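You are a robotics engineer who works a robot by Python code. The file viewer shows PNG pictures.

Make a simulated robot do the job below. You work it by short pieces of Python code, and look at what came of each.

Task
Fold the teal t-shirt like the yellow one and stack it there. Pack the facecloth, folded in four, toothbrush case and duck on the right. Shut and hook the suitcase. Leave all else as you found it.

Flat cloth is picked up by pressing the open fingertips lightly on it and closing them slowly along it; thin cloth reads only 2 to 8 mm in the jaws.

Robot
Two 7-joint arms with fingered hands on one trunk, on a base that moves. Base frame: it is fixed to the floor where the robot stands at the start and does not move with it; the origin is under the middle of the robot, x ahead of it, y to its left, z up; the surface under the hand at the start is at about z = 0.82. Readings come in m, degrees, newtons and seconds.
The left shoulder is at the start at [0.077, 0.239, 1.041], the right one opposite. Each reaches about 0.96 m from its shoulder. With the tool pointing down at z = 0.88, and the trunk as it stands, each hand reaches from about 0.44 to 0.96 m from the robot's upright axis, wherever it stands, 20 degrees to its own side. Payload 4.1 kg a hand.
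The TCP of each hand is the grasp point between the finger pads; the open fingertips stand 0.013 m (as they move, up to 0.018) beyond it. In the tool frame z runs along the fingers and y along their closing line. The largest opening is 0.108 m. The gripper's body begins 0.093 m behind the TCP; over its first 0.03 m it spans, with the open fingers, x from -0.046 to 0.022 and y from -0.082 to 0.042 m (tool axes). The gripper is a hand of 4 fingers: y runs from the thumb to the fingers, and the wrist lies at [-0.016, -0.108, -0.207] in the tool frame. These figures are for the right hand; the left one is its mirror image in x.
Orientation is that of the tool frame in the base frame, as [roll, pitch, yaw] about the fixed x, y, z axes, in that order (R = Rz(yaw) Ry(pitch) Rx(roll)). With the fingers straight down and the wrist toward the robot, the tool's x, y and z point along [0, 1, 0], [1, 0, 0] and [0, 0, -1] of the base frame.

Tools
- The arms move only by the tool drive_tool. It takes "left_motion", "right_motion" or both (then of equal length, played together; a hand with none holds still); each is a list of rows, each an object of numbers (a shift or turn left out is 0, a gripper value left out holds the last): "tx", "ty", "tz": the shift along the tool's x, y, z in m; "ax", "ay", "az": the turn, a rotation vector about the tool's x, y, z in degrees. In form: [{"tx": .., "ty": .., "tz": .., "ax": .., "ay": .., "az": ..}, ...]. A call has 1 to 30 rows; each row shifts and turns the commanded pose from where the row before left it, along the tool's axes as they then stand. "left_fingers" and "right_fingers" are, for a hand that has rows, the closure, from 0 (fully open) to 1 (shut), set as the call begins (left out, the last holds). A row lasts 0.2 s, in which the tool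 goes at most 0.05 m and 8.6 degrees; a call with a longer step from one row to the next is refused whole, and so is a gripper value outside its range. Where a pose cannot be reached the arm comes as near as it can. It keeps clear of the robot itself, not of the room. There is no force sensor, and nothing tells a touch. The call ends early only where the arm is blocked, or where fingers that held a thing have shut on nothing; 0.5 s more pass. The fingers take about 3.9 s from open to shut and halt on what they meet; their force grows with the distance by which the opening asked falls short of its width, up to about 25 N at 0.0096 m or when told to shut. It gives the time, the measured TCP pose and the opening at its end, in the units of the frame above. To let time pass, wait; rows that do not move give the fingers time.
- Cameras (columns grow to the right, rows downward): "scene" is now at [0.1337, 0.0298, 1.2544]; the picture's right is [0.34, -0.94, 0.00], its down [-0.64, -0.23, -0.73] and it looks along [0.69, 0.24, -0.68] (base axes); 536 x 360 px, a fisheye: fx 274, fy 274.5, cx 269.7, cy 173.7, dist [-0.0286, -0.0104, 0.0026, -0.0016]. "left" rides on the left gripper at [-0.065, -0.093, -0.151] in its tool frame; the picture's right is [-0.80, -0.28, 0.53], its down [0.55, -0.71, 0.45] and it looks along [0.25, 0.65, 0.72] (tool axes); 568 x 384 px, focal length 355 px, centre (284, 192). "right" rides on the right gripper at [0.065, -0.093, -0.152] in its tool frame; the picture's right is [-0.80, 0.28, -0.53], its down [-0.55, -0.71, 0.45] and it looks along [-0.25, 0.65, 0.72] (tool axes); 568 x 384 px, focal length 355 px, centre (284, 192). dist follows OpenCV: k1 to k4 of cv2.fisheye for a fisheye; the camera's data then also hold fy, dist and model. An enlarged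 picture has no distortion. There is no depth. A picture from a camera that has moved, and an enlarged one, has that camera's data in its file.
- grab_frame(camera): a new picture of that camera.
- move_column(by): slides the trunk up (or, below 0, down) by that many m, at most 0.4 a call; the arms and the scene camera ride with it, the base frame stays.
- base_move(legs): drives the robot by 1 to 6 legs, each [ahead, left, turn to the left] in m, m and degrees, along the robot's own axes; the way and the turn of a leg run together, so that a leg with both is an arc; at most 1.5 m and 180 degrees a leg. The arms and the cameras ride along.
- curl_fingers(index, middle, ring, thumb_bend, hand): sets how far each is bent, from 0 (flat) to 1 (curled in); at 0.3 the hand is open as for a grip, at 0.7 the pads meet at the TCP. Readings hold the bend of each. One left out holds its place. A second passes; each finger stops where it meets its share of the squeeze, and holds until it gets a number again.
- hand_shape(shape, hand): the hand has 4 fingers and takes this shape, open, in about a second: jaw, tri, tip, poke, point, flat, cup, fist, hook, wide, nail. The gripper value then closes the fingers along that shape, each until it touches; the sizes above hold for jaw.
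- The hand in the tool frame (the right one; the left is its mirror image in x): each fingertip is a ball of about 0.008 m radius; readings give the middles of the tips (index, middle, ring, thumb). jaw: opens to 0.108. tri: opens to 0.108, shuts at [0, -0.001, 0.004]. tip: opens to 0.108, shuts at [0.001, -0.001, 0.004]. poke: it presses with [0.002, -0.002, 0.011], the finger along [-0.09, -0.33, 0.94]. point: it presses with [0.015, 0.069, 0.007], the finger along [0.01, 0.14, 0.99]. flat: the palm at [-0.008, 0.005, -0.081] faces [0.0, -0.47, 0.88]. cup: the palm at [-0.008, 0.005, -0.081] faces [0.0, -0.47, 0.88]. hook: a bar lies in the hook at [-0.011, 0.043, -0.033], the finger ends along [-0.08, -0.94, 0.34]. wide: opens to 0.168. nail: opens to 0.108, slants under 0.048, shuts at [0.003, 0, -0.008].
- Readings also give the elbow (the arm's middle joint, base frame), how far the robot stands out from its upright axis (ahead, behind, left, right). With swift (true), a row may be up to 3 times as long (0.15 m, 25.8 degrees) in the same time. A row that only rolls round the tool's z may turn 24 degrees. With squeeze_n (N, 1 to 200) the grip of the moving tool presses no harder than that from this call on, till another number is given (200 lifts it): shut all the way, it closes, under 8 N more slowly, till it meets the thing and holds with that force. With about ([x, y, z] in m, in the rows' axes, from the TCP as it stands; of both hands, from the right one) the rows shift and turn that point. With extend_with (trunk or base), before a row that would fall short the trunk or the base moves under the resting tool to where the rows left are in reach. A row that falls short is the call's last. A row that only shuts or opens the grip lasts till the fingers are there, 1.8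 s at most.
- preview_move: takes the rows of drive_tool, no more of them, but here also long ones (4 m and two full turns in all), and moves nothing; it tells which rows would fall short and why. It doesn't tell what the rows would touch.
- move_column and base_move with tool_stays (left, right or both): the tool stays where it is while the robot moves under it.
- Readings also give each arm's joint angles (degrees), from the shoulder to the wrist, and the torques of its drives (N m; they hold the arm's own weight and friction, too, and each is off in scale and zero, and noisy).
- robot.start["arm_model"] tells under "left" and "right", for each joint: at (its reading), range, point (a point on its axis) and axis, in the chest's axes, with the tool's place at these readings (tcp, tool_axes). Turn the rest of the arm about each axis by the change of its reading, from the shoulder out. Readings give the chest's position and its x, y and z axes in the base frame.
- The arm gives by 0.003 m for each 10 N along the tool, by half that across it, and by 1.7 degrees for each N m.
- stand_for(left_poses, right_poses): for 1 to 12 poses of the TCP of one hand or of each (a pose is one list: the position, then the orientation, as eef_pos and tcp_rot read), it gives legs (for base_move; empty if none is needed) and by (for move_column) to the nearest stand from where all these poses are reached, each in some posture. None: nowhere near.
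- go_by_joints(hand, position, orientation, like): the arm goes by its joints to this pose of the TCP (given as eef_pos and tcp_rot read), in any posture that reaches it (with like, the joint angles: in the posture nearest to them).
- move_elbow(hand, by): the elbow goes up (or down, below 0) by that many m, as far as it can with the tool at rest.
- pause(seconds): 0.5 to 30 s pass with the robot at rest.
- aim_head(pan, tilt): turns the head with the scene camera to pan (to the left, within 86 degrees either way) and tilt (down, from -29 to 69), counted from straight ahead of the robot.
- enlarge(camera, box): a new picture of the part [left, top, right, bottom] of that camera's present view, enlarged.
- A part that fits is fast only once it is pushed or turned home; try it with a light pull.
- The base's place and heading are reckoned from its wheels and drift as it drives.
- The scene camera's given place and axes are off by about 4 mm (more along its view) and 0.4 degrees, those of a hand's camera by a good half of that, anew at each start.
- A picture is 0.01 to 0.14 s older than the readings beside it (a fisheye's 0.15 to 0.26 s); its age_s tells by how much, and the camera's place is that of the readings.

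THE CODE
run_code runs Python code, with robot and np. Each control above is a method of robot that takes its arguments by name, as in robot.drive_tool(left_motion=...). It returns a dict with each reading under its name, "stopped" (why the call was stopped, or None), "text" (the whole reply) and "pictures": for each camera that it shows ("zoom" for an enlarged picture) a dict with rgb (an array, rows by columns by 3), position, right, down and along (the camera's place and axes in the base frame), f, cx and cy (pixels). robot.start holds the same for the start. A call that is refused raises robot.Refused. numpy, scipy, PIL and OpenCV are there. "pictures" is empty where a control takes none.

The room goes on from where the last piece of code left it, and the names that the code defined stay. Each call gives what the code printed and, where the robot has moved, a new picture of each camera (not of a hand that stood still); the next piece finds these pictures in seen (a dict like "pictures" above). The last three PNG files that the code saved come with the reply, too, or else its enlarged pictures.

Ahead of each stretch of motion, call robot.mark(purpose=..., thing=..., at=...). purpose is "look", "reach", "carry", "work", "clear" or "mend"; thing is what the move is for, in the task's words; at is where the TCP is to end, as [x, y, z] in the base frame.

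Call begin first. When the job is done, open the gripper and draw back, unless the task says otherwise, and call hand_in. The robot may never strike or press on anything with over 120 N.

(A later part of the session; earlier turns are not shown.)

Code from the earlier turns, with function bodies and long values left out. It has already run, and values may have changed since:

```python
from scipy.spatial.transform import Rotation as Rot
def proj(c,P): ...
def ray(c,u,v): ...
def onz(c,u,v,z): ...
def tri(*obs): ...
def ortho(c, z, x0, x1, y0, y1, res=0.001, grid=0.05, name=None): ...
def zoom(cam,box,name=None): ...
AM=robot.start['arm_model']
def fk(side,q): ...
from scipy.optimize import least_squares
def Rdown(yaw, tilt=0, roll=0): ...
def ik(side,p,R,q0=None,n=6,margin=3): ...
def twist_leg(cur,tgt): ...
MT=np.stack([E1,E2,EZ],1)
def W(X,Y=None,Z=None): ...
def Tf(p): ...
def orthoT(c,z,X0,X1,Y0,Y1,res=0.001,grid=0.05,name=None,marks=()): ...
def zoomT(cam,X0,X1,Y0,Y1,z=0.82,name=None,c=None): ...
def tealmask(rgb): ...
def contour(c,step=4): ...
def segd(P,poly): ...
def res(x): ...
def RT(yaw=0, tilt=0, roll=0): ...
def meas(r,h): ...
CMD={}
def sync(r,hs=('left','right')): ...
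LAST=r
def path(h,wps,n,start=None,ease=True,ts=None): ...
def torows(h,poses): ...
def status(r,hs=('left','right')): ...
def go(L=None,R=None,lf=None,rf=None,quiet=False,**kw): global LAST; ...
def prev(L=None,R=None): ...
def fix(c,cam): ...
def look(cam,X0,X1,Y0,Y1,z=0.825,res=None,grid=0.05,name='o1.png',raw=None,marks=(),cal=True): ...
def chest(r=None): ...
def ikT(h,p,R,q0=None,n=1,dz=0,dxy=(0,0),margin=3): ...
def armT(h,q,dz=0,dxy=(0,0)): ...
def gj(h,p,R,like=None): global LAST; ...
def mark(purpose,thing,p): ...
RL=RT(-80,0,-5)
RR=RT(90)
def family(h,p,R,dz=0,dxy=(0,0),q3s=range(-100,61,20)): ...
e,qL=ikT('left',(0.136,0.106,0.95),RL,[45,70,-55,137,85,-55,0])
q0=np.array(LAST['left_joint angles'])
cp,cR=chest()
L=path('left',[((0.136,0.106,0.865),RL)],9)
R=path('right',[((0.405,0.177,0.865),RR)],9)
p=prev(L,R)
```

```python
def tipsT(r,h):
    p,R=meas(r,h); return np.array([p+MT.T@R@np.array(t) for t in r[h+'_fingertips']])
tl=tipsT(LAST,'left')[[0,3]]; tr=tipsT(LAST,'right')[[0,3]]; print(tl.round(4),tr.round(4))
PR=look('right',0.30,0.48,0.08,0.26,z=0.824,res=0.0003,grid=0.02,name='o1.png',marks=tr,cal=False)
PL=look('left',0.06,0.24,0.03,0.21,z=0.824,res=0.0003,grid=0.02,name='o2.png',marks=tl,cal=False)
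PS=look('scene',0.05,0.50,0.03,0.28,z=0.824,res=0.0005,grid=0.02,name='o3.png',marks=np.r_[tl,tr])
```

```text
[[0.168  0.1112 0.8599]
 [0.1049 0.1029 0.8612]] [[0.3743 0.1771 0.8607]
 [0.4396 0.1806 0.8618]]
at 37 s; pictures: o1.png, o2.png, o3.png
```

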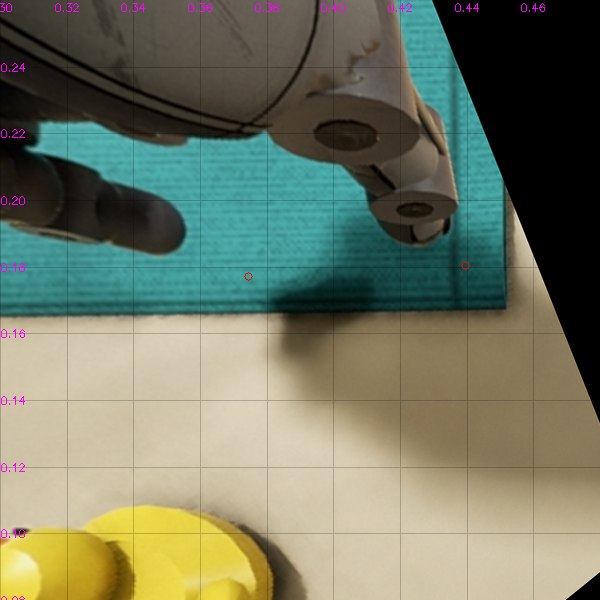

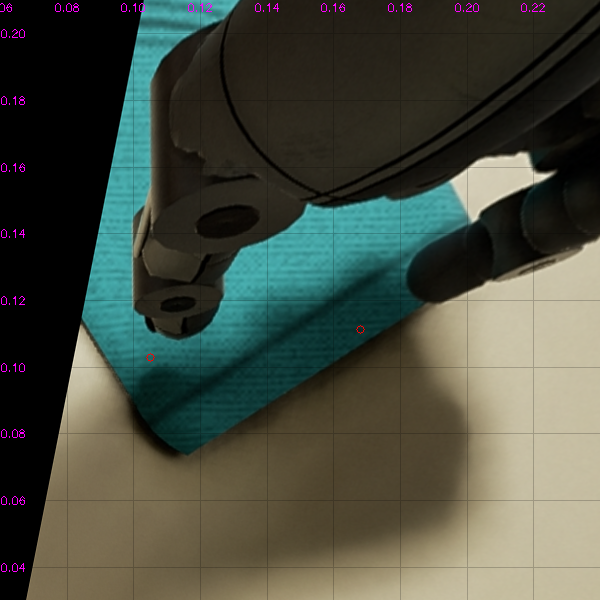

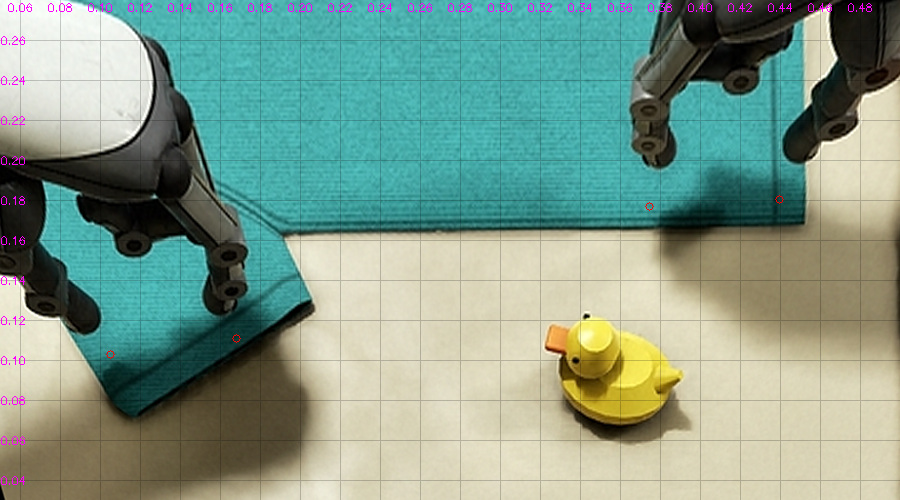

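```python
RL=RT(-80,1.1,-5); RR=RT(90,1.0)
pL=np.array([0.136,0.1045,0.8365]); pR=np.array([0.404,0.1755,0.8365])
def rep(r,hs=('left','right')):
    for h in hs:
        p,R=meas(r,h); t=tipsT(r,h)
        print(h,'z',round(p[2],4),'err',((p-CMD[h][0])*1000).round(1),'tips',r[h+'_fingertips'][0],r[h+'_fingertips'][3],'tipz',t[[0,3],2].round(4),'w',r[h+'_gripper_width'],'tq',r[h+'_joint torques'])
rep(LAST)
r=go(path('left',[(pL,RL)],5),path('right',[(pR,RR)],5),quiet=True); rep(r)
pL[2]=pR[2]=0.834
r=go(path('left',[(pL,RL)],2),path('right',[(pR,RR)],2),quiet=True); rep(r)
```

```text
left z 0.8644 err [ 0.1  0.5 -0.6] tips [-0.0005, 0.0322, 0.0046] [0.0022, -0.0314, 0.003] tipz [0.8599 0.8612] w 0.0464 tq [9.64, 9.88, 5.36, 3.35, -0.48, 0.67, -0.01]
right z 0.8648 err [ 1.2  0.4 -0.2] tips [0.0002, 0.0319, 0.0042] [-0.0032, -0.0334, 0.0029] tipz [0.8607 0.8618] w 0.0483 tq [15.42, 9.87, 10.05, 3.65, -0.61, 0.82, 0.15]
  !! ["left joints allow a turn about the tool's z of: [210.0, -80.0]", "right joints allow a turn about the tool's z of: [100.0, -190.0]"]
left z 0.8368 err [ 0.5 -0.3  0.3] tips [-0.0005, 0.0322, 0.0046] [0.0022, -0.0314, 0.003] tipz [0.8329 0.833 ] w 0.0464 tq [9.1, 9.2, 4.9, 4.02, -0.53, 0.69, -0.01]
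right z 0.8361 err [ 0.5  0.  -0.4] tips [0.0002, 0.0319, 0.0042] [-0.0032, -0.0334, 0.0029] tipz [0.8326 0.8325] w 0.0483 tq [15.62, 9.05, 10.32, 4.51, -0.44, 0.79, 0.07]
  !! ["left joints allow a turn about the tool's z of: [210.0, -80.0]", "right joints allow a turn about the tool's z of: [100.0, -190.0]"]
left z 0.8349 err [ 0.  -0.2  0.9] tips [-0.0005, 0.0322, 0.0046] [0.0022, -0.0314, 0.003] tipz [0.8309 0.8312] w 0.0464 tq [8.26, 9.15, 4.45, 3.38, -0.52, 0.72, -0.06]
right z 0.8343 err [0.4 0.  0.3] tips [0.0002, 0.0319, 0.0042] [-0.0032, -0.0334, 0.0029] tipz [0.8307 0.8308] w 0.0483 tq [14.06, 8.18, 10.12, 4.98, -0.72, 0.75, 0.15]
at 40 s; pictures: scene, right, left
```

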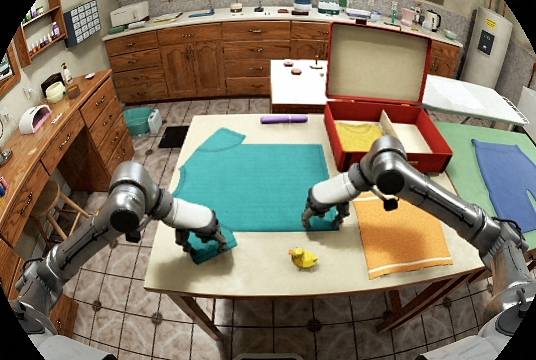

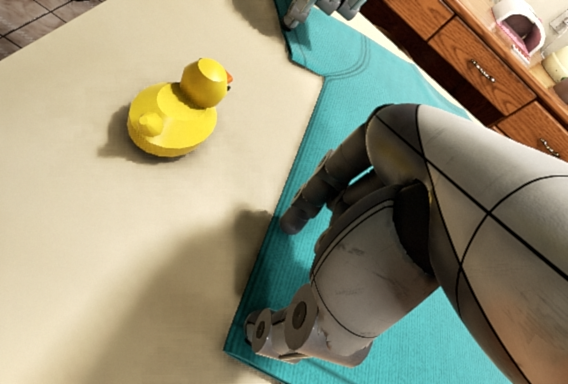

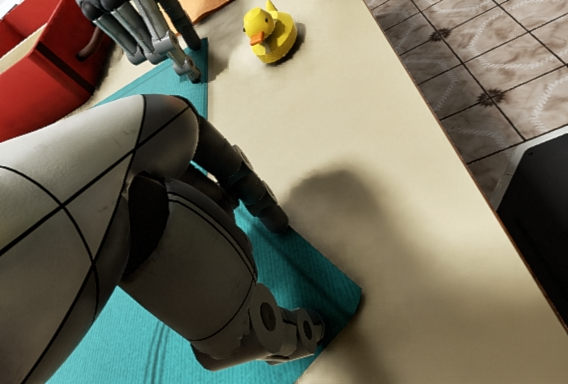

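```python
pL[2]=pR[2]=0.832
r=go(path('left',[(pL,RL)],2),path('right',[(pR,RR)],2),quiet=True); rep(r)
zoom('right',[190,170,370,384],'a.png'); zoom('left',[220,170,400,384],'b.png');
```

```text
!! ["left joints allow a turn about the tool's z of: [210.0, -90.0]", "right joints allow a turn about the tool's z of: [100.0, -190.0]"]
left z 0.8345 err [-0.2 -0.4  2.5] tips [-0.0005, 0.0322, 0.0046] [0.0022, -0.0314, 0.003] tipz [0.8305 0.8308] w 0.0486 tq [7.57, 9.15, 3.47, 2.65, -0.43, 0.22, -0.04]
right z 0.8335 err [ 0.7 -0.2  1.5] tips [0.0002, 0.0319, 0.0042] [-0.0032, -0.0334, 0.0029] tipz [0.8299 0.83  ] w 0.0494 tq [14.08, 8.64, 8.47, 4.01, -0.41, 0.7, 0.12]
at 41 s; pictures: scene, a.png, b.png
```

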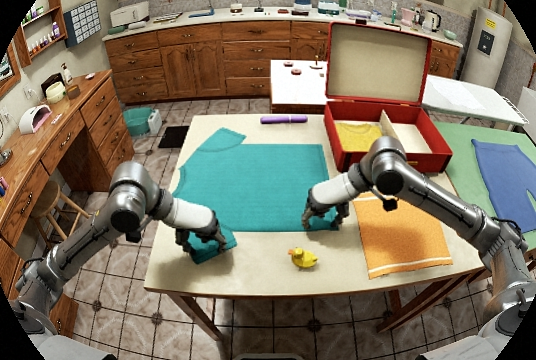

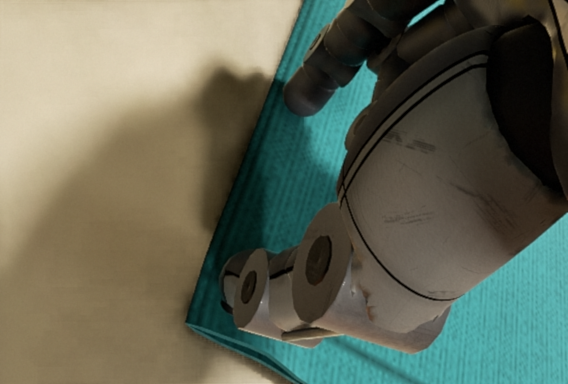

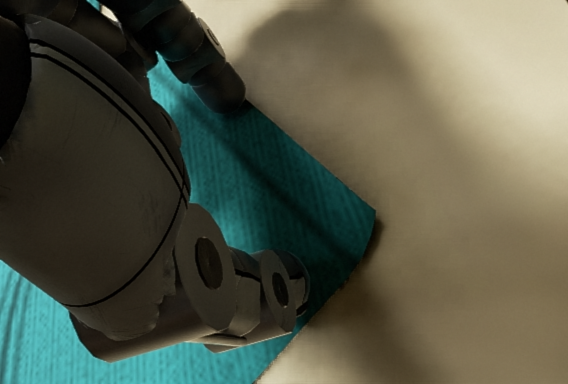

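```python
mark('work','teal t-shirt: pinch near sleeve and hem corner',(0.384,0.1755,0.8325))
pL2=np.array([0.138,0.105,0.833]); pR2=np.array([0.384,0.1755,0.8325])
L=path('left',[(pL2,RL)],9,ease=False); R=path('right',[(pR2,RR)],9,ease=False)
L+= [L[-1]]*2; R+=[R[-1]]*2
r=go(L,R,lf=1.0,rf=1.0,quiet=True); rep(r)
zoom('right',[190,150,400,384],'a.png'); zoom('left',[200,150,410,384],'b.png'); zoom('scene',[160,170,360,290],'c.png');
```

```text
t 44.3 stopped stopped in row 11 (right hand): the held thing left the tool; the commanded pose is now the measured one chest 1.17
  left T [0.1382 0.105  0.8354] err [0.2 0.  2.4] rot [0.1 0.1 0.1] w 0.0 elbow [-0.22 -0.1   0.93] q [21.8, 47.5, -31.1, 136.6, 72.5, -78.0, -12.0]
  right T [0.3851 0.1746 0.8345] err [ 1.1 -0.9  2. ] rot [-0.1  0.1 -0.2] w 0.0 elbow [ 0.77 -0.02  0.98] q [36.4, 49.2, -42.6, 125.1, 78.4, -69.8, -22.9]
  !! ["left joints allow a turn about the tool's z of: [210.0, -90.0]", "right joints allow a turn about the tool's z of: [100.0, -190.0]", 'stopped in row 11 (right hand): the held thing left the tool; the commanded pose is now the measured one']
left z 0.8354 err [0.2 0.  2.4] tips [-0.0022, 0.002, 0.004] [0.0001, -0.0133, 0.0038] tipz [0.8316 0.8314] w 0.0 tq [8.37, 8.84, 4.74, 3.38, -0.53, 0.62, -0.04]
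right z 0.8345 err [ 1.1 -0.9  2. ] tips [0.0028, 0.0008, 0.0034] [0.0013, -0.0096, 0.0034] tipz [0.8311 0.8309] w 0.0 tq [14.67, 7.81, 9.4, 4.41, -0.55, 0.92, 0.0]
at 45 s; pictures: scene, right, left, a.png, b.png, c.png
```

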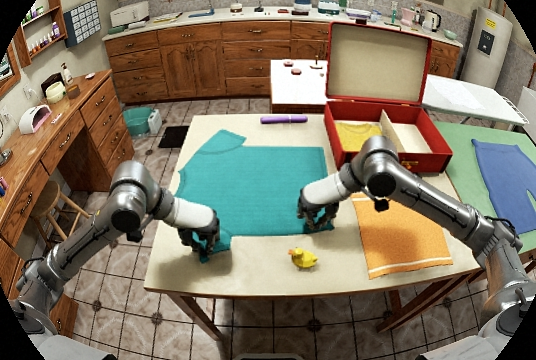

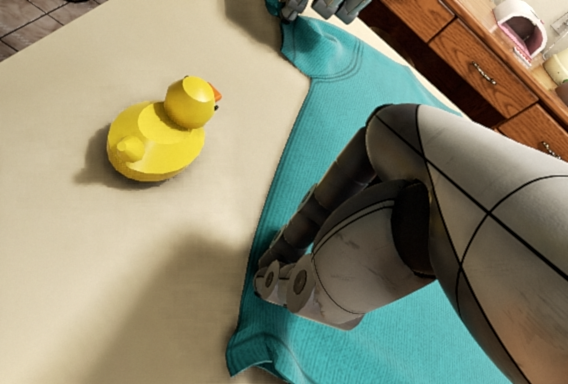

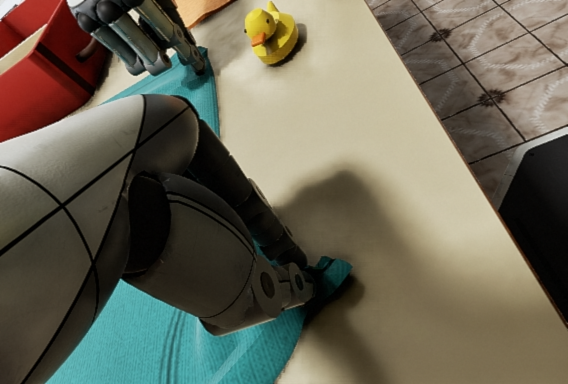

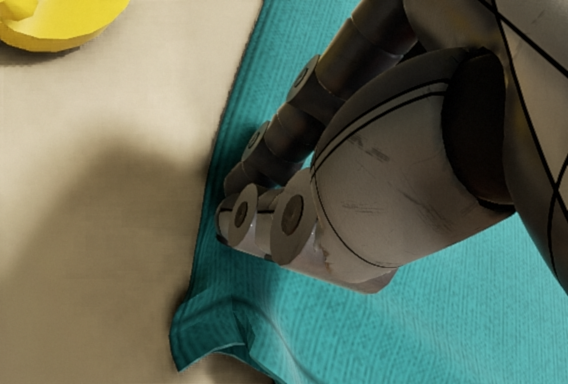

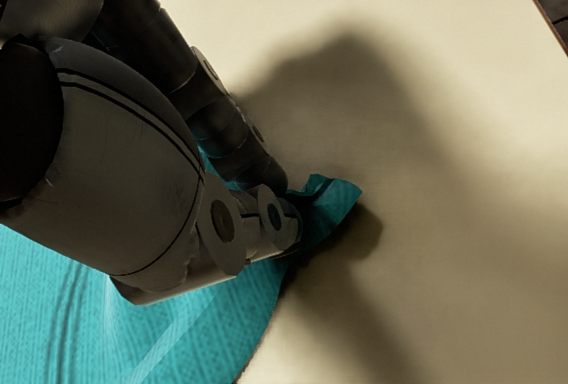

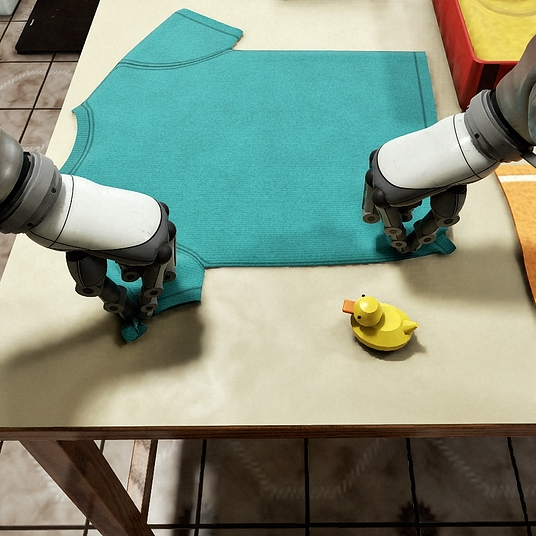

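```python
CMD['right']=meas(LAST,'right')
PS=look('scene',-0.03,0.52,0.02,0.62,z=0.824,res=0.0007,grid=0.05,name='o1.png')
zoomT('scene',0.33,0.49,0.13,0.26,name='a.png'); zoomT('scene',0.06,0.22,0.04,0.18,name='b.png');
```

```text
at 45 s; pictures: o1.png, a.png, b.png
```

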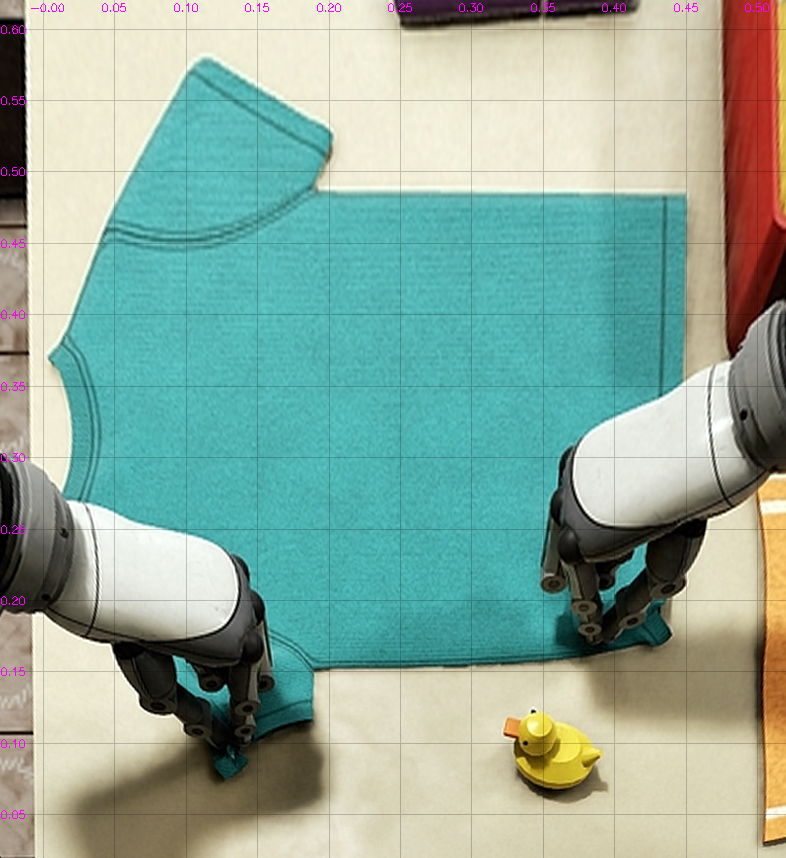

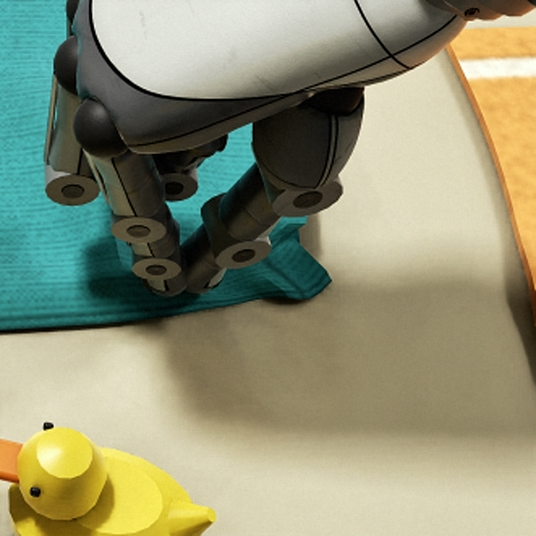

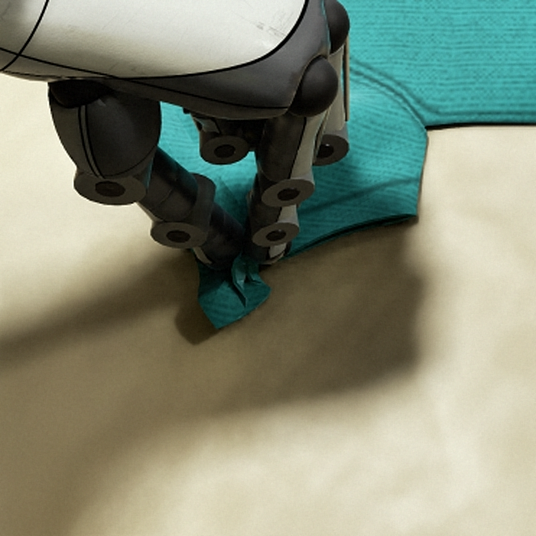

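```python
mark('mend','teal t-shirt hem corner',(0.400,0.175,0.85))
R=path('right',[((0.386,0.175,0.846),RR),((0.400,0.175,0.852),RR)],9)
r=go(R=R,rf=0.55,quiet=True); rep(r,['right'])
tr=tipsT(LAST,'right')[[0,3]]
PR=look('right',0.30,0.48,0.08,0.26,z=0.824,res=0.0003,grid=0.02,name='o1.png',marks=tr,cal=False)
zoomT('scene',0.33,0.49,0.13,0.26,name='a.png'); zoom('left',[150,20,270,120],'b.png');
```

```text
!! ["right joints allow a turn about the tool's z of: [100.0, -190.0]"]
right z 0.8513 err [-0.6 -0.  -0.7] tips [-0.0004, 0.0319, 0.0056] [-0.0031, -0.0325, 0.0032] tipz [0.8463 0.8475] w 0.0459 tq [15.74, 9.0, 9.51, 4.29, -0.68, 0.78, 0.06]
at 48 s; pictures: scene, right, o1.png, a.png, b.png
```

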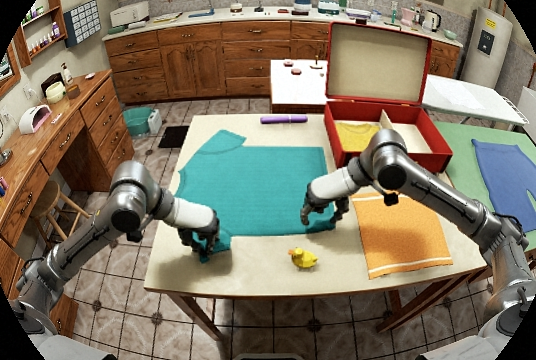

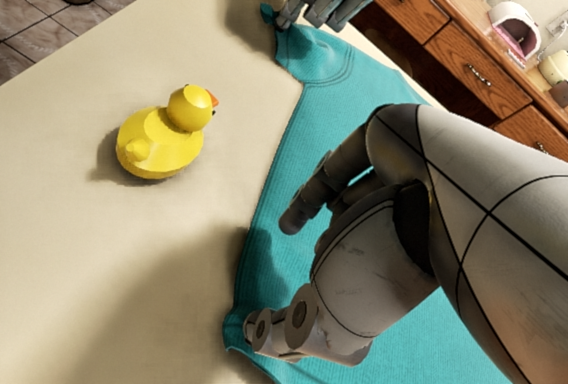

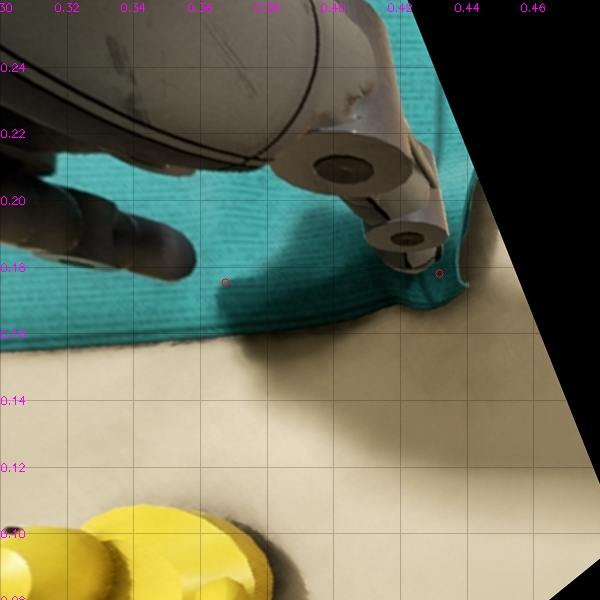

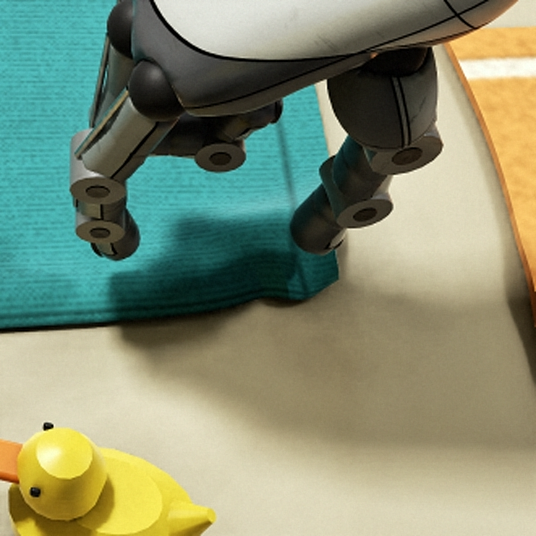

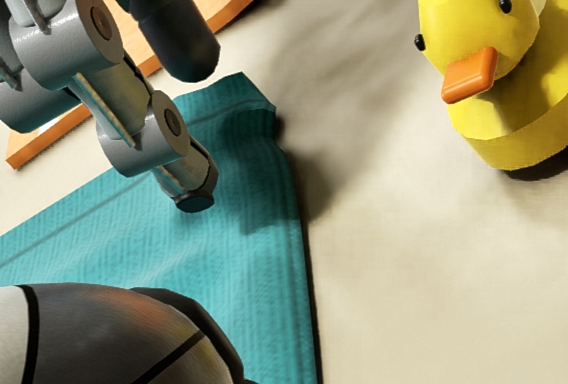

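```python
mark('mend','teal t-shirt hem corner',(0.412,0.177,0.833))
RR=RT(90,2.5)
R=path('right',[((0.428,0.177,0.846),RR),((0.431,0.177,0.833),RR)],6)
r=go(R=R,rf=0.66,quiet=True); rep(r,['right']); print(tipsT(r,'right')[[0,3]].round(4))
zoomT('scene',0.35,0.51,0.13,0.26,name='a.png')
r=go(R=path('right',[((0.421,0.177,0.833),RR)],4,ease=False),rf=0.84,quiet=True); rep(r,['right']); print(tipsT(r,'right')[[0,3]].round(4))
zoomT('scene',0.35,0.51,0.13,0.26,name='b.png'); zoom('right',[190,150,400,384],'c.png');
```

```text
!! ["right joints allow a turn about the tool's z of: [110.0, -180.0]"]
right z 0.8334 err [-0.5  0.3  0.4] tips [-0.0006, 0.0263, 0.0037] [-0.0019, -0.027, 0.0025] tipz [0.8308 0.8298] w 0.0373 tq [14.2, 9.37, 8.81, 3.83, -0.43, 0.58, 0.04]
[[0.4041 0.1779 0.8308]
 [0.4574 0.1791 0.8298]]
  !! ["right joints allow a turn about the tool's z of: [110.0, -180.0]"]
right z 0.8324 err [-0.4  0.  -0.6] tips [0.0017, 0.0057, 0.0024] [0.0009, -0.011, 0.0013] tipz [0.8302 0.8306] w 0.0146 tq [14.7, 9.08, 9.4, 4.4, -0.51, 0.98, 0.14]
[[0.4148 0.1753 0.8302]
 [0.4315 0.1761 0.8306]]
at 51 s; pictures: scene, right, a.png, b.png, c.png
```

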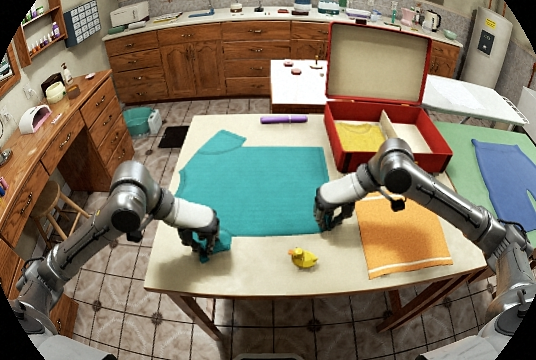

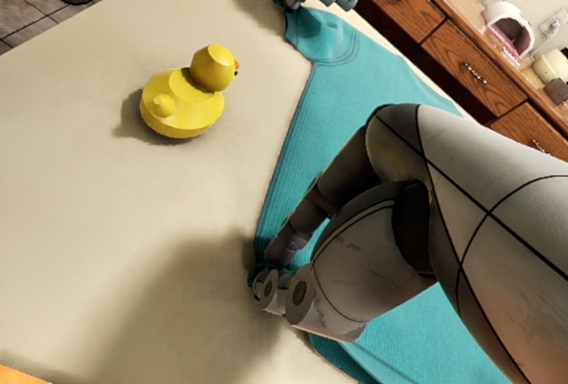

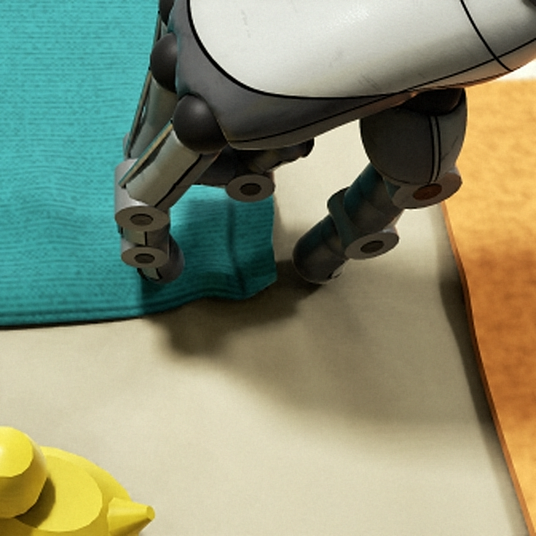

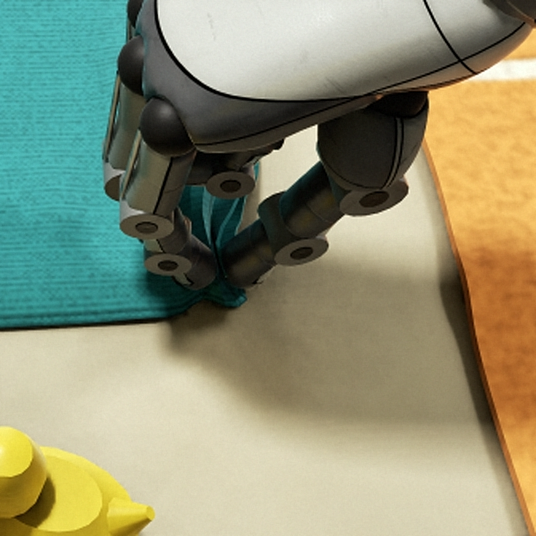

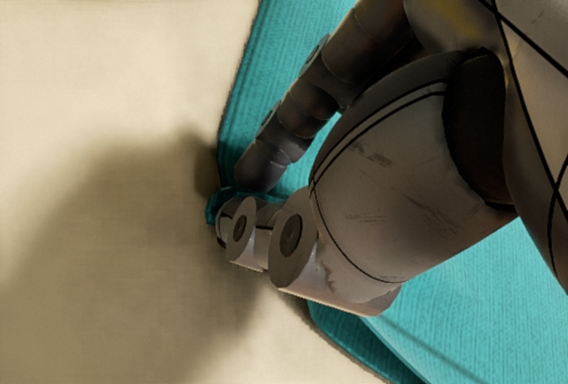

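```python
r=go(R=path('right',[((0.419,0.177,0.833),RR)],4,ease=False),rf=1.0,quiet=True); rep(r,['right'])
if r['stopped']: CMD['right']=meas(r,'right')
mark('work','teal t-shirt: fold near side in',(0.419,0.20,0.865))
L=path('left',[((0.138,0.135,0.88),RL)],5); R=path('right',[((0.419,0.195,0.862),RR)],5)
r=go(L,R,quiet=True); rep(r)
zoomT('scene',0.0,0.52,0.05,0.45,name='a.png');
```

```text
!! ["right joints allow a turn about the tool's z of: [110.0, -180.0]"]
right z 0.8329 err [ 0.3  0.  -0.1] tips [0.002, 0.0046, 0.0027] [0.0015, -0.0098, 0.002] tipz [0.8304 0.8305] w 0.0049 tq [14.14, 8.27, 9.2, 5.16, -0.24, 1.18, 0.06]
t 54.7 stopped stopped in row 5 (right hand): the held thing left the tool; the commanded pose is now the measured one chest 1.17
  left T [0.1378 0.135  0.8821] err [-0.2  0.   2.1] rot [0.1 0.1 0.1] w 0.0 elbow [-0.22 -0.06  0.96] q [29.0, 48.3, -28.2, 134.4, 79.3, -80.5, -9.8]
  right T [0.4179 0.1953 0.8615] err [-1.1  0.3 -0.5] rot [0.1 0.1 0.1] w 0.0 elbow [ 0.78 -0.02  1.01] q [37.5, 53.3, -38.1, 122.9, 86.4, -70.1, -27.6]
  !! ["left joints allow a turn about the tool's z of: [200.0, -70.0]", "right joints allow a turn about the tool's z of: [110.0, -180.0]", 'stopped in row 5 (right hand): the held thing left the tool; the commanded pose is now the measured one']
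left z 0.8821 err [-0.2  0.   2.1] tips [-0.0022, 0.002, 0.004] [0.0004, -0.0121, 0.0039] tipz [0.8783 0.878 ] w 0.0 tq [9.96, 9.42, 5.63, 2.86, -0.51, 0.73, -0.04]
right z 0.8615 err [-1.1  0.3 -0.5] tips [0.0032, -0.0005, 0.0032] [0.0012, -0.0086, 0.0025] tipz [0.8583 0.8586] w 0.0 tq [15.1, 9.95, 9.91, 3.94, -0.51, 0.87, -0.03]
at 55 s; pictures: scene, right, left, a.png
```

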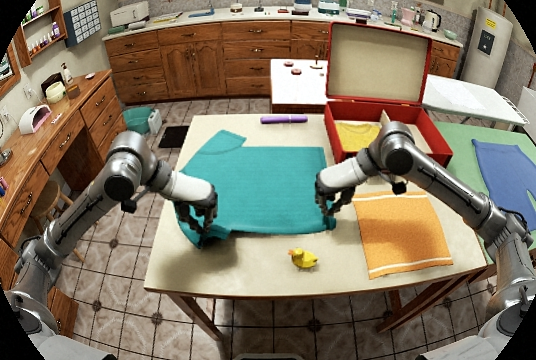

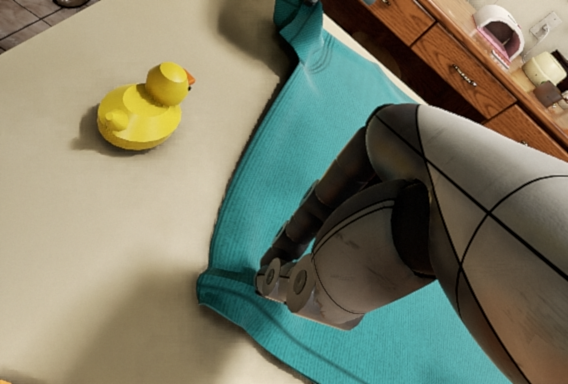

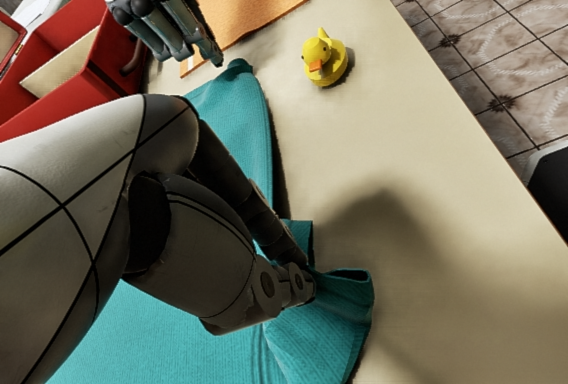

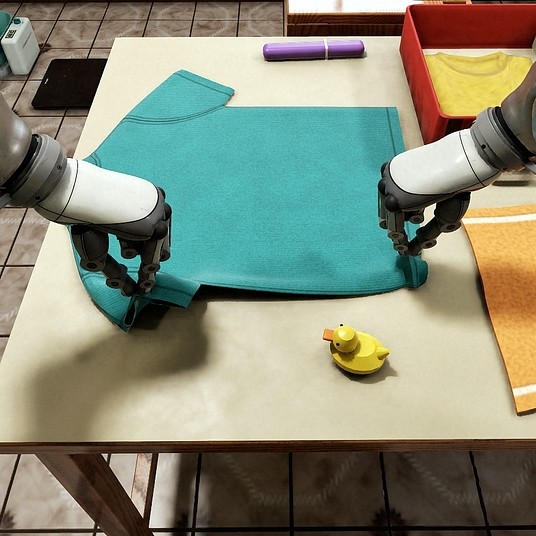

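```python
sync(LAST)
_go=go
def go(L=None,R=None,lf=None,rf=None,quiet=False,**kw):
    global LAST
    a={}
    if L is not None: a['left_motion']=torows('left',L)
    if R is not None: a['right_motion']=torows('right',R)
    if lf is not None: a['left_fingers']=lf
    if rf is not None: a['right_fingers']=rf
    r=robot.drive_tool(**a,**kw); LAST=r
    if L is not None: CMD['left']=L[-1]
    if R is not None: CMD['right']=R[-1]
    if not quiet or r['stopped']: status(r,[h for h,x in (('left',L),('right',R)) if x is not None])
    if r['stopped']: sync(r)
    extra=[l for l in r['text'].split('\n') if not l.startswith(('t:','left_','right_','trunk','robot x','stands','chest','head','left joints allow','right joints allow','stopped'))]
    if extra: print('  !!',extra)
    return r
mark('work','teal t-shirt: fold near side in',(0.138,0.215,0.932))
L=path('left',[((0.138,0.215,0.932),RT(-85,0,-12))],9); R=path('right',[((0.415,0.18,0.92),RT(25))],9)
r=go(L,R,rf=0.3)
r=robot.hand_shape(shape='jaw',hand='right'); LAST=r
PS=look('scene',-0.03,0.52,0.02,0.62,z=0.824,res=0.0007,grid=0.05,name='o1.png',raw='a.png')
```

```text
Traceback (most recent call last):
  File "code34", line 21, in <module>
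    r=go(L,R,rf=0.3)
  File "code34", line 11, in go
    r=robot.drive_tool(**a,**kw); LAST=r
Refused: row 4 steps farther than a row can; nothing moved
at 55 s; pictures: scene
```

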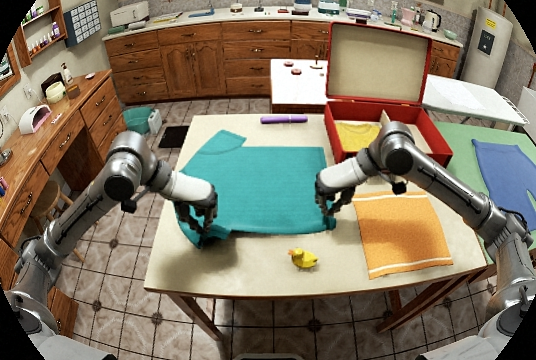

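```python
L=path('left',[((0.138,0.215,0.932),RT(-85,0,-12))],11); R=path('right',[((0.415,0.18,0.92),RT(25))],11)
r=go(L,R,rf=0.3)
r=robot.hand_shape(shape='jaw',hand='right'); LAST=r
PS=look('scene',-0.03,0.52,0.02,0.62,z=0.824,res=0.0007,grid=0.05,name='o1.png',raw='a.png')
```

```text
t 57.5 stopped None chest 1.17
  left T [0.138  0.2152 0.9322] err [-0.   0.2  0.2] rot [ 0. -0. -0.] w 0.0 elbow [-0.19  0.02  1.01] q [44.6, 44.9, -28.1, 113.9, 95.3, -88.4, -17.3]
  right T [0.4147 0.1801 0.9207] err [-0.3  0.1  0.7] rot [-0.1 -0.1  0.2] w 0.0778 elbow [ 0.75 -0.02  0.96] q [34.4, 46.3, -40.5, 143.7, 36.6, -94.6, 51.7]
at 59 s; pictures: scene, right, left, a.png, o1.png
```

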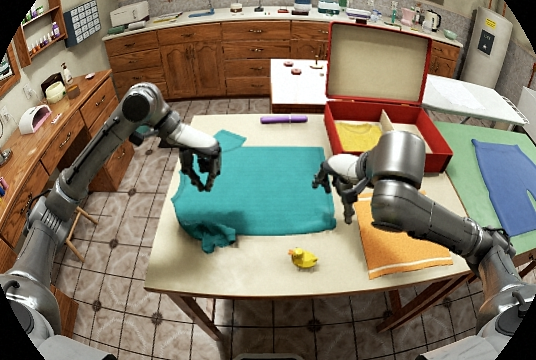

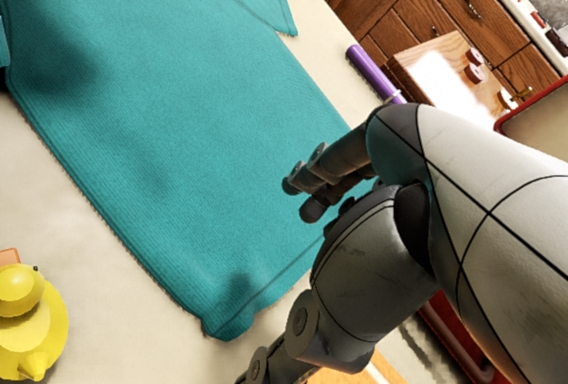

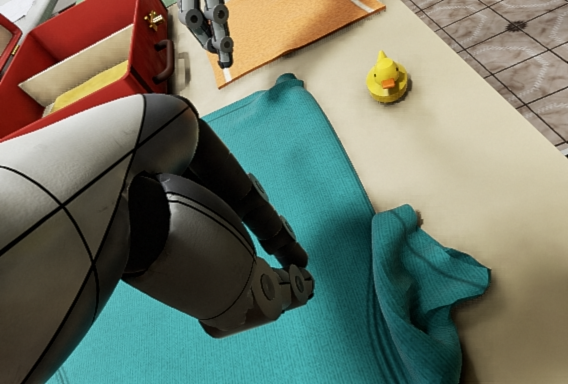

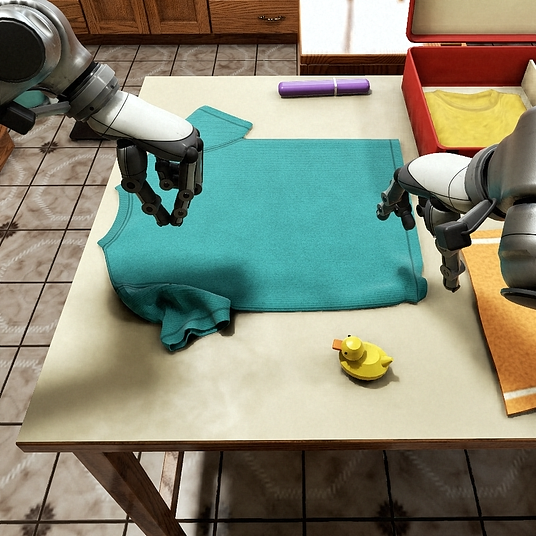

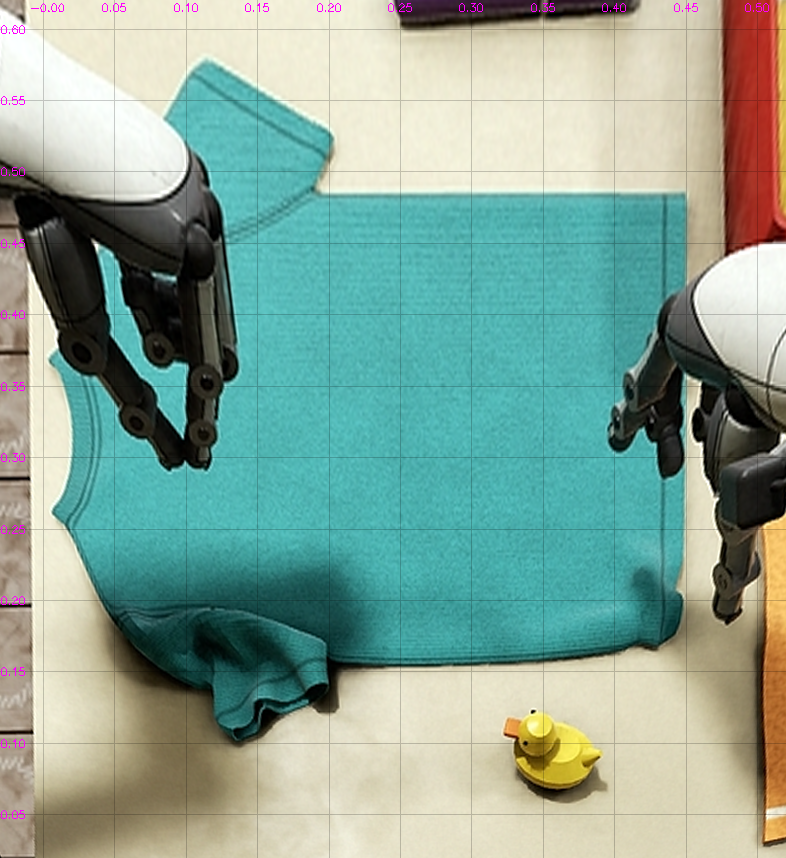

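```python
Za=zoomT('left',0.03,0.24,0.07,0.24,name='a.png'); Zb=zoomT('scene',0.03,0.24,0.07,0.24,name='b.png'); Zc=zoomT('right',0.36,0.47,0.13,0.23,name='c.png')
Zb=fix(Zb,'scene')
```

```text
at 59 s; pictures: a.png, b.png, c.png
```

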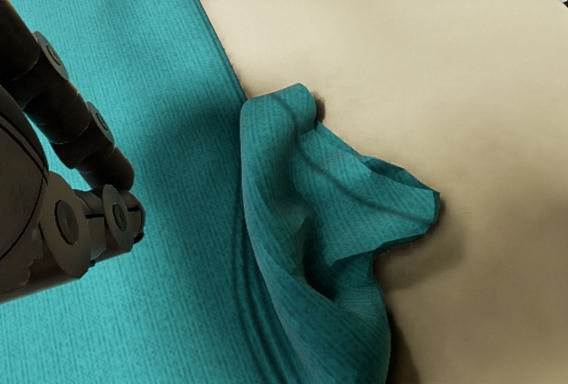

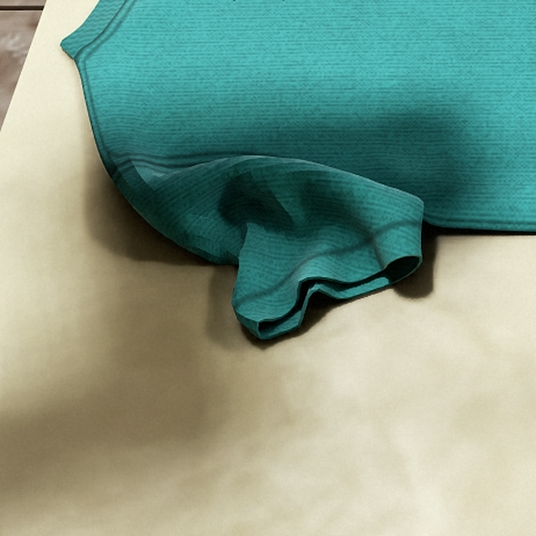

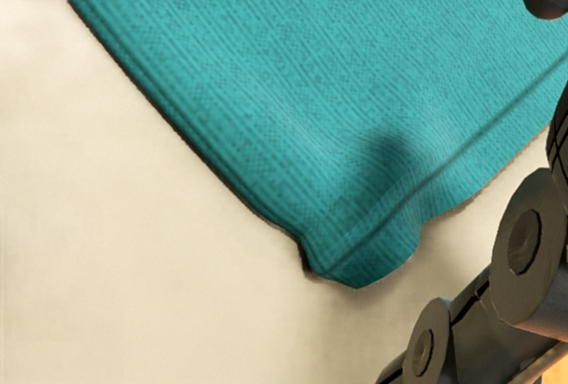

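```python
def triT(*o):
    p,e=tri(*o); return Tf(p).round(4),e
print(triT((Za,438,195),(Zb,258,322)), triT((Za,305,86),(Zb,420,258)), triT((Za,362,158),(Zb,308,281)),triT((Za,375,262),(Zb,237,265)))
for yaw,tilt in ((0,0),(-20,0),(-30,5)):
    print(yaw,tilt); family('left',(0.15,0.12,0.834),RT(yaw,tilt),q3s=range(-100,1,20))
print('end')
family('left',(0.15,0.345,0.86),RT(-10,-30),q3s=range(-100,1,20))
print('R'); family('right',(0.41,0.18,0.834),RT(10,0),q3s=range(-100,1,20)); print(); family('right',(0.41,0.29,0.85),RT(10,-30),q3s=range(-100,1,20))
```

```text
(array([0.1341, 0.1052, 0.8306]), [0.0009, 0.0009]) (array([0.2007, 0.1316, 0.8373]), [0.0013, 0.0013]) (array([0.1555, 0.1234, 0.8359]), [0.0017, 0.0017]) (array([0.1187, 0.1381, 0.822 ]), [0.0004, 0.0004])
0 0
   [  26.   38.  -60.  143.    6. -107.   75.] elbow [-0.16 -0.07  0.9 ]
   [  10.   13.  -40.  139.  -10. -110.   40.] elbow [-0.02 -0.17  0.8 ]
-20 0
   [  13.   26.  -40.  143.   10. -100.   36.] elbow [-0.11 -0.15  0.83]
   [   3.  -11.  -20.  139.   -8. -107.   -7.] elbow [ 0.12 -0.21  0.8 ]
-30 5
   [  59.   65. -100.  144.    3.  -62.   87.] elbow [-0.25 -0.    1.11]
   [ 11.  33. -40. 144.  15. -87.  31.] elbow [-0.15 -0.16  0.85]
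   [   1.   -2.  -20.  142.    6. -102.   -7.] elbow [ 0.06 -0.22  0.79]
end
   [  90.   42. -100.   89.   92.  -60.   54.] elbow [-0.08  0.13  1.22]
   [ 77.  41. -80.  88.  80. -75.  53.] elbow [-0.1   0.12  1.15]
   [ 65.  36. -60.  87.  68. -89.  49.] elbow [-0.1   0.11  1.08]
   [  55.   26.  -40.   85.   52. -103.   40.] elbow [-0.06  0.09  1.  ]
   [  50.   11.  -20.   81.   29. -113.   25.] elbow [0.02 0.07 0.95]
R
   [  68.   59. -100.  138.   19.  -73.  102.] elbow [0.77 0.05 1.14]
   [ 51.  56. -80. 138.  20. -81.  88.] elbow [0.78 0.02 1.05]
   [ 34.  47. -60. 137.  18. -90.  72.] elbow [ 0.76 -0.03  0.96]
   [  19.   28.  -40.  135.   10. -100.   46.] elbow [ 0.67 -0.09  0.85]
   [  10.   -4.  -20.  130.   -9. -104.    9.] elbow [ 0.48 -0.16  0.8 ]

   [  88.   48. -100.  103.   84.  -60.   65.] elbow [0.68 0.12 1.22]
   [ 74.  48. -80. 103.  76. -75.  62.] elbow [0.7  0.1  1.15]
   [ 60.  42. -60. 102.  67. -90.  57.] elbow [0.69 0.09 1.06]
   [  48.   30.  -40.  100.   52. -106.   47.] elbow [0.65 0.06 0.97]
at 59 s; pictures: none, as the robot has not moved
```

```python
for dz in (0.06,0.10):
    print('dz',dz); family('left',(0.15,0.12,0.834),RT(-15,2),dz,q3s=range(-100,1,20))
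    print('end'); family('left',(0.15,0.345,0.86),RT(-10,-30),dz,q3s=range(-100,1,20))
```

```text
dz 0.06
   [  52.   56. -100.  138.    1.  -75.   98.] elbow [-0.23  0.01  1.11]
   [ 35.  52. -80. 138.   3. -79.  81.] elbow [-0.23 -0.05  1.04]
   [ 18.  42. -60. 137.   2. -84.  61.] elbow [-0.19 -0.12  0.95]
   [  2.  21. -40. 135.  -2. -89.  31.] elbow [-0.08 -0.21  0.87]
   [ -8. -14. -20. 133. -13. -90.  -9.] elbow [ 0.14 -0.27  0.86]
end
   [  84.   39. -100.   85.   87.  -58.   54.] elbow [-0.08  0.13  1.24]
   [ 72.  38. -80.  85.  75. -72.  52.] elbow [-0.1   0.12  1.17]
   [ 60.  33. -60.  83.  62. -86.  46.] elbow [-0.09  0.1   1.1 ]
   [ 51.  23. -40.  81.  46. -98.  37.] elbow [-0.04  0.07  1.03]
   [  46.    8.  -20.   76.   24. -107.   22.] elbow [0.03 0.05 0.99]
   [  46.   -5.    0.   71.    1. -108.    6.] elbow [0.11 0.04 0.98]
dz 0.1
   [  48.   54. -100.  132.   -3.  -72.   98.] elbow [-0.22 -0.    1.13]
   [ 31.  50. -80. 132.  -1. -75.  80.] elbow [-0.22 -0.07  1.05]
   [ 14.  40. -60. 132.  -1. -78.  59.] elbow [-0.19 -0.15  0.98]
   [ -1.  20. -40. 130.  -4. -82.  30.] elbow [-0.07 -0.24  0.9 ]
   [-11. -13. -20. 128. -11. -82.  -9.] elbow [ 0.13 -0.29  0.9 ]
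end
   [  80.   36. -100.   82.   84.  -56.   54.] elbow [-0.07  0.13  1.25]
   [ 68.  36. -80.  81.  72. -70.  51.] elbow [-0.09  0.11  1.18]
   [ 57.  30. -60.  79.  59. -83.  44.] elbow [-0.08  0.09  1.11]
   [ 48.  20. -40.  77.  42. -95.  34.] elbow [-0.03  0.06  1.05]
   [  44.    7.  -20.   72.   21. -102.   20.] elbow [0.04 0.04 1.01]
   [  44.   -6.    0.   67.   -0. -102.    5.] elbow [0.11 0.03 1.01]
at 59 s; pictures: none, as the robot has not moved
```

```python
mark('mend','teal t-shirt near sleeve',(0.153,0.122,0.87))
r=robot.move_column(by=0.07); LAST=r; sync(r)
r=robot.hand_shape(shape='jaw',hand='left'); LAST=r
RL=RT(-12,3)
L=path('left',[((0.15,0.135,0.93),RT(-30,0)),((0.153,0.122,0.872),RL)],14)
R=path('right',[((0.40,0.18,0.93),RT(15,3))],14)
p=prev(L,R)
if 'every row' in p['text']:
    r=go(L,R,lf=0.64,rf=0.45); print(r['left_fingertips'],r['right_fingertips']); print(tipsT(r,'left').round(4))
    zoomT('left',0.08,0.24,0.07,0.2,name='a.png')
```

```text
every row is in reach
left fingertips at the last pose, as now bent (base frame): [[0.659, 0.076, 0.872], [0.64, 0.076, 0.872], [0.622, 0.081, 0.875], [0.607, -0.038, 0.867]]
right fingertips at the last pose, as now bent (base frame): [[0.866, 0.113, 0.929], [0.882, 0.118, 0.93], [0.9, 0.122, 0.934], [0.901, -0.002, 0.926]]
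t 64.1 stopped None chest 1.24
  left T [0.1531 0.1214 0.8729] err [ 0.1 -0.6  0.9] rot [ 0.   0.  -0.1] w 0.0402 elbow [-0.1  -0.18  0.89] q [7.6, 24.1, -44.3, 139.0, -3.1, -95.0, 40.4]
  right T [0.4    0.1801 0.9311] err [0.  0.1 1.1] rot [-0.3  0.2  0. ] w 0.0589 elbow [ 0.73 -0.05  0.98] q [27.6, 40.2, -49.0, 139.5, 16.1, -93.7, 57.6]
[[-0.0083, 0.0269, 0.0046], [0.0101, 0.027, 0.0039], [0.0277, 0.0265, 0.0001], [0.0021, -0.0281, 0.0028]] [[0.0094, 0.0379, 0.0038], [-0.0096, 0.0377, 0.0036], [-0.0274, 0.0372, -0.0001], [-0.0043, -0.0371, 0.0033]]
[[0.1668 0.1462 0.8697]
 [0.1488 0.1501 0.8704]
 [0.1315 0.153  0.8742]
 [0.1453 0.0945 0.8686]]
at 64 s; pictures: scene, right, left, a.png
```

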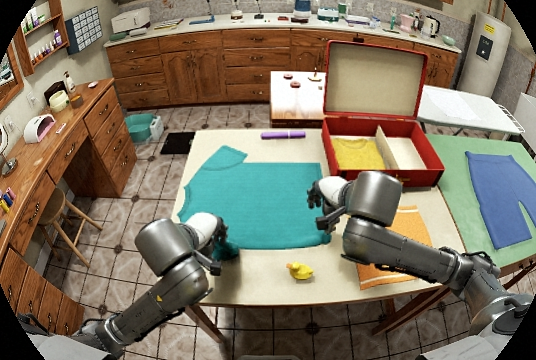

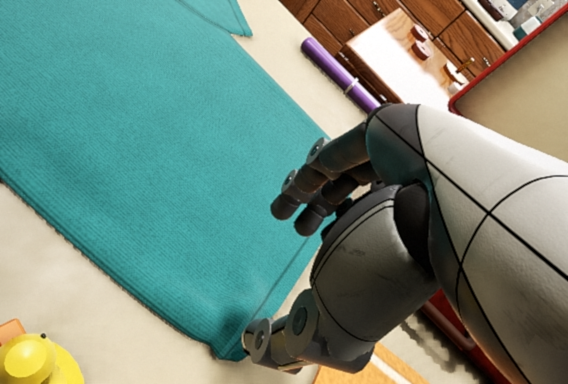

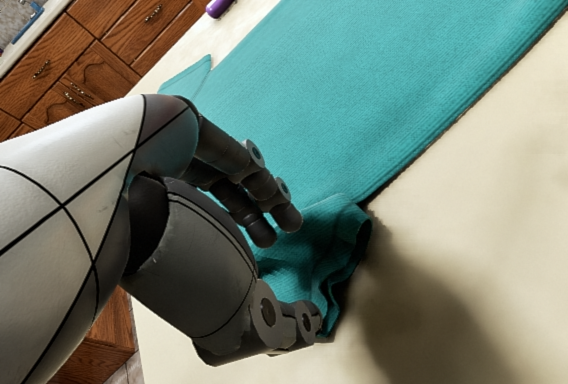

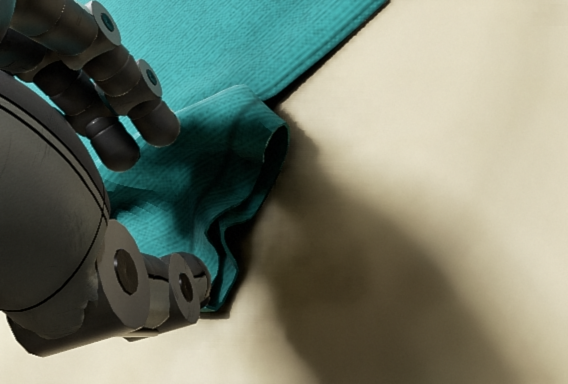

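```python
mark('mend','teal t-shirt near sleeve',(0.163,0.140,0.8335))
r=go(L=path('left',[((0.161,0.122,0.8335),RL)],5),quiet=True); rep(r,['left'])
zoomT('left',0.08,0.24,0.07,0.2,name='a.png')
L=path('left',[((0.164,0.139,0.8335),RL)],7,ease=False); L+=[L[-1]]*2
r=go(L=L,lf=1.0,squeeze_n=12,quiet=True); rep(r,['left']); print(r['left_fingertips'],r['left_bend'])
zoomT('left',0.08,0.24,0.07,0.2,name='b.png');
```

```text
left z 0.8346 err [-0.  -1.   1.1] tips [-0.0083, 0.0269, 0.0046] [0.0021, -0.0281, 0.0028] tipz [0.8314 0.8304] w 0.0402 tq [4.81, 2.19, 2.01, 5.91, -0.89, 0.51, -0.02]
left z 0.8354 err [ 0.5 -0.4  1.9] tips [-0.0104, 0.0035, 0.0041] [-0.0005, -0.0101, 0.0042] tipz [0.8315 0.8307] w 0.0 tq [5.59, 1.07, 1.78, 5.74, -0.74, 0.26, -0.01]
[[-0.0104, 0.0035, 0.0041], [0.0098, 0.0038, 0.0043], [0.0277, -0.0005, -0.0007], [-0.0005, -0.0101, 0.0042]] [0.7, 0.7, 0.72, 0.7]
at 68 s; pictures: scene, left, a.png, b.png
```

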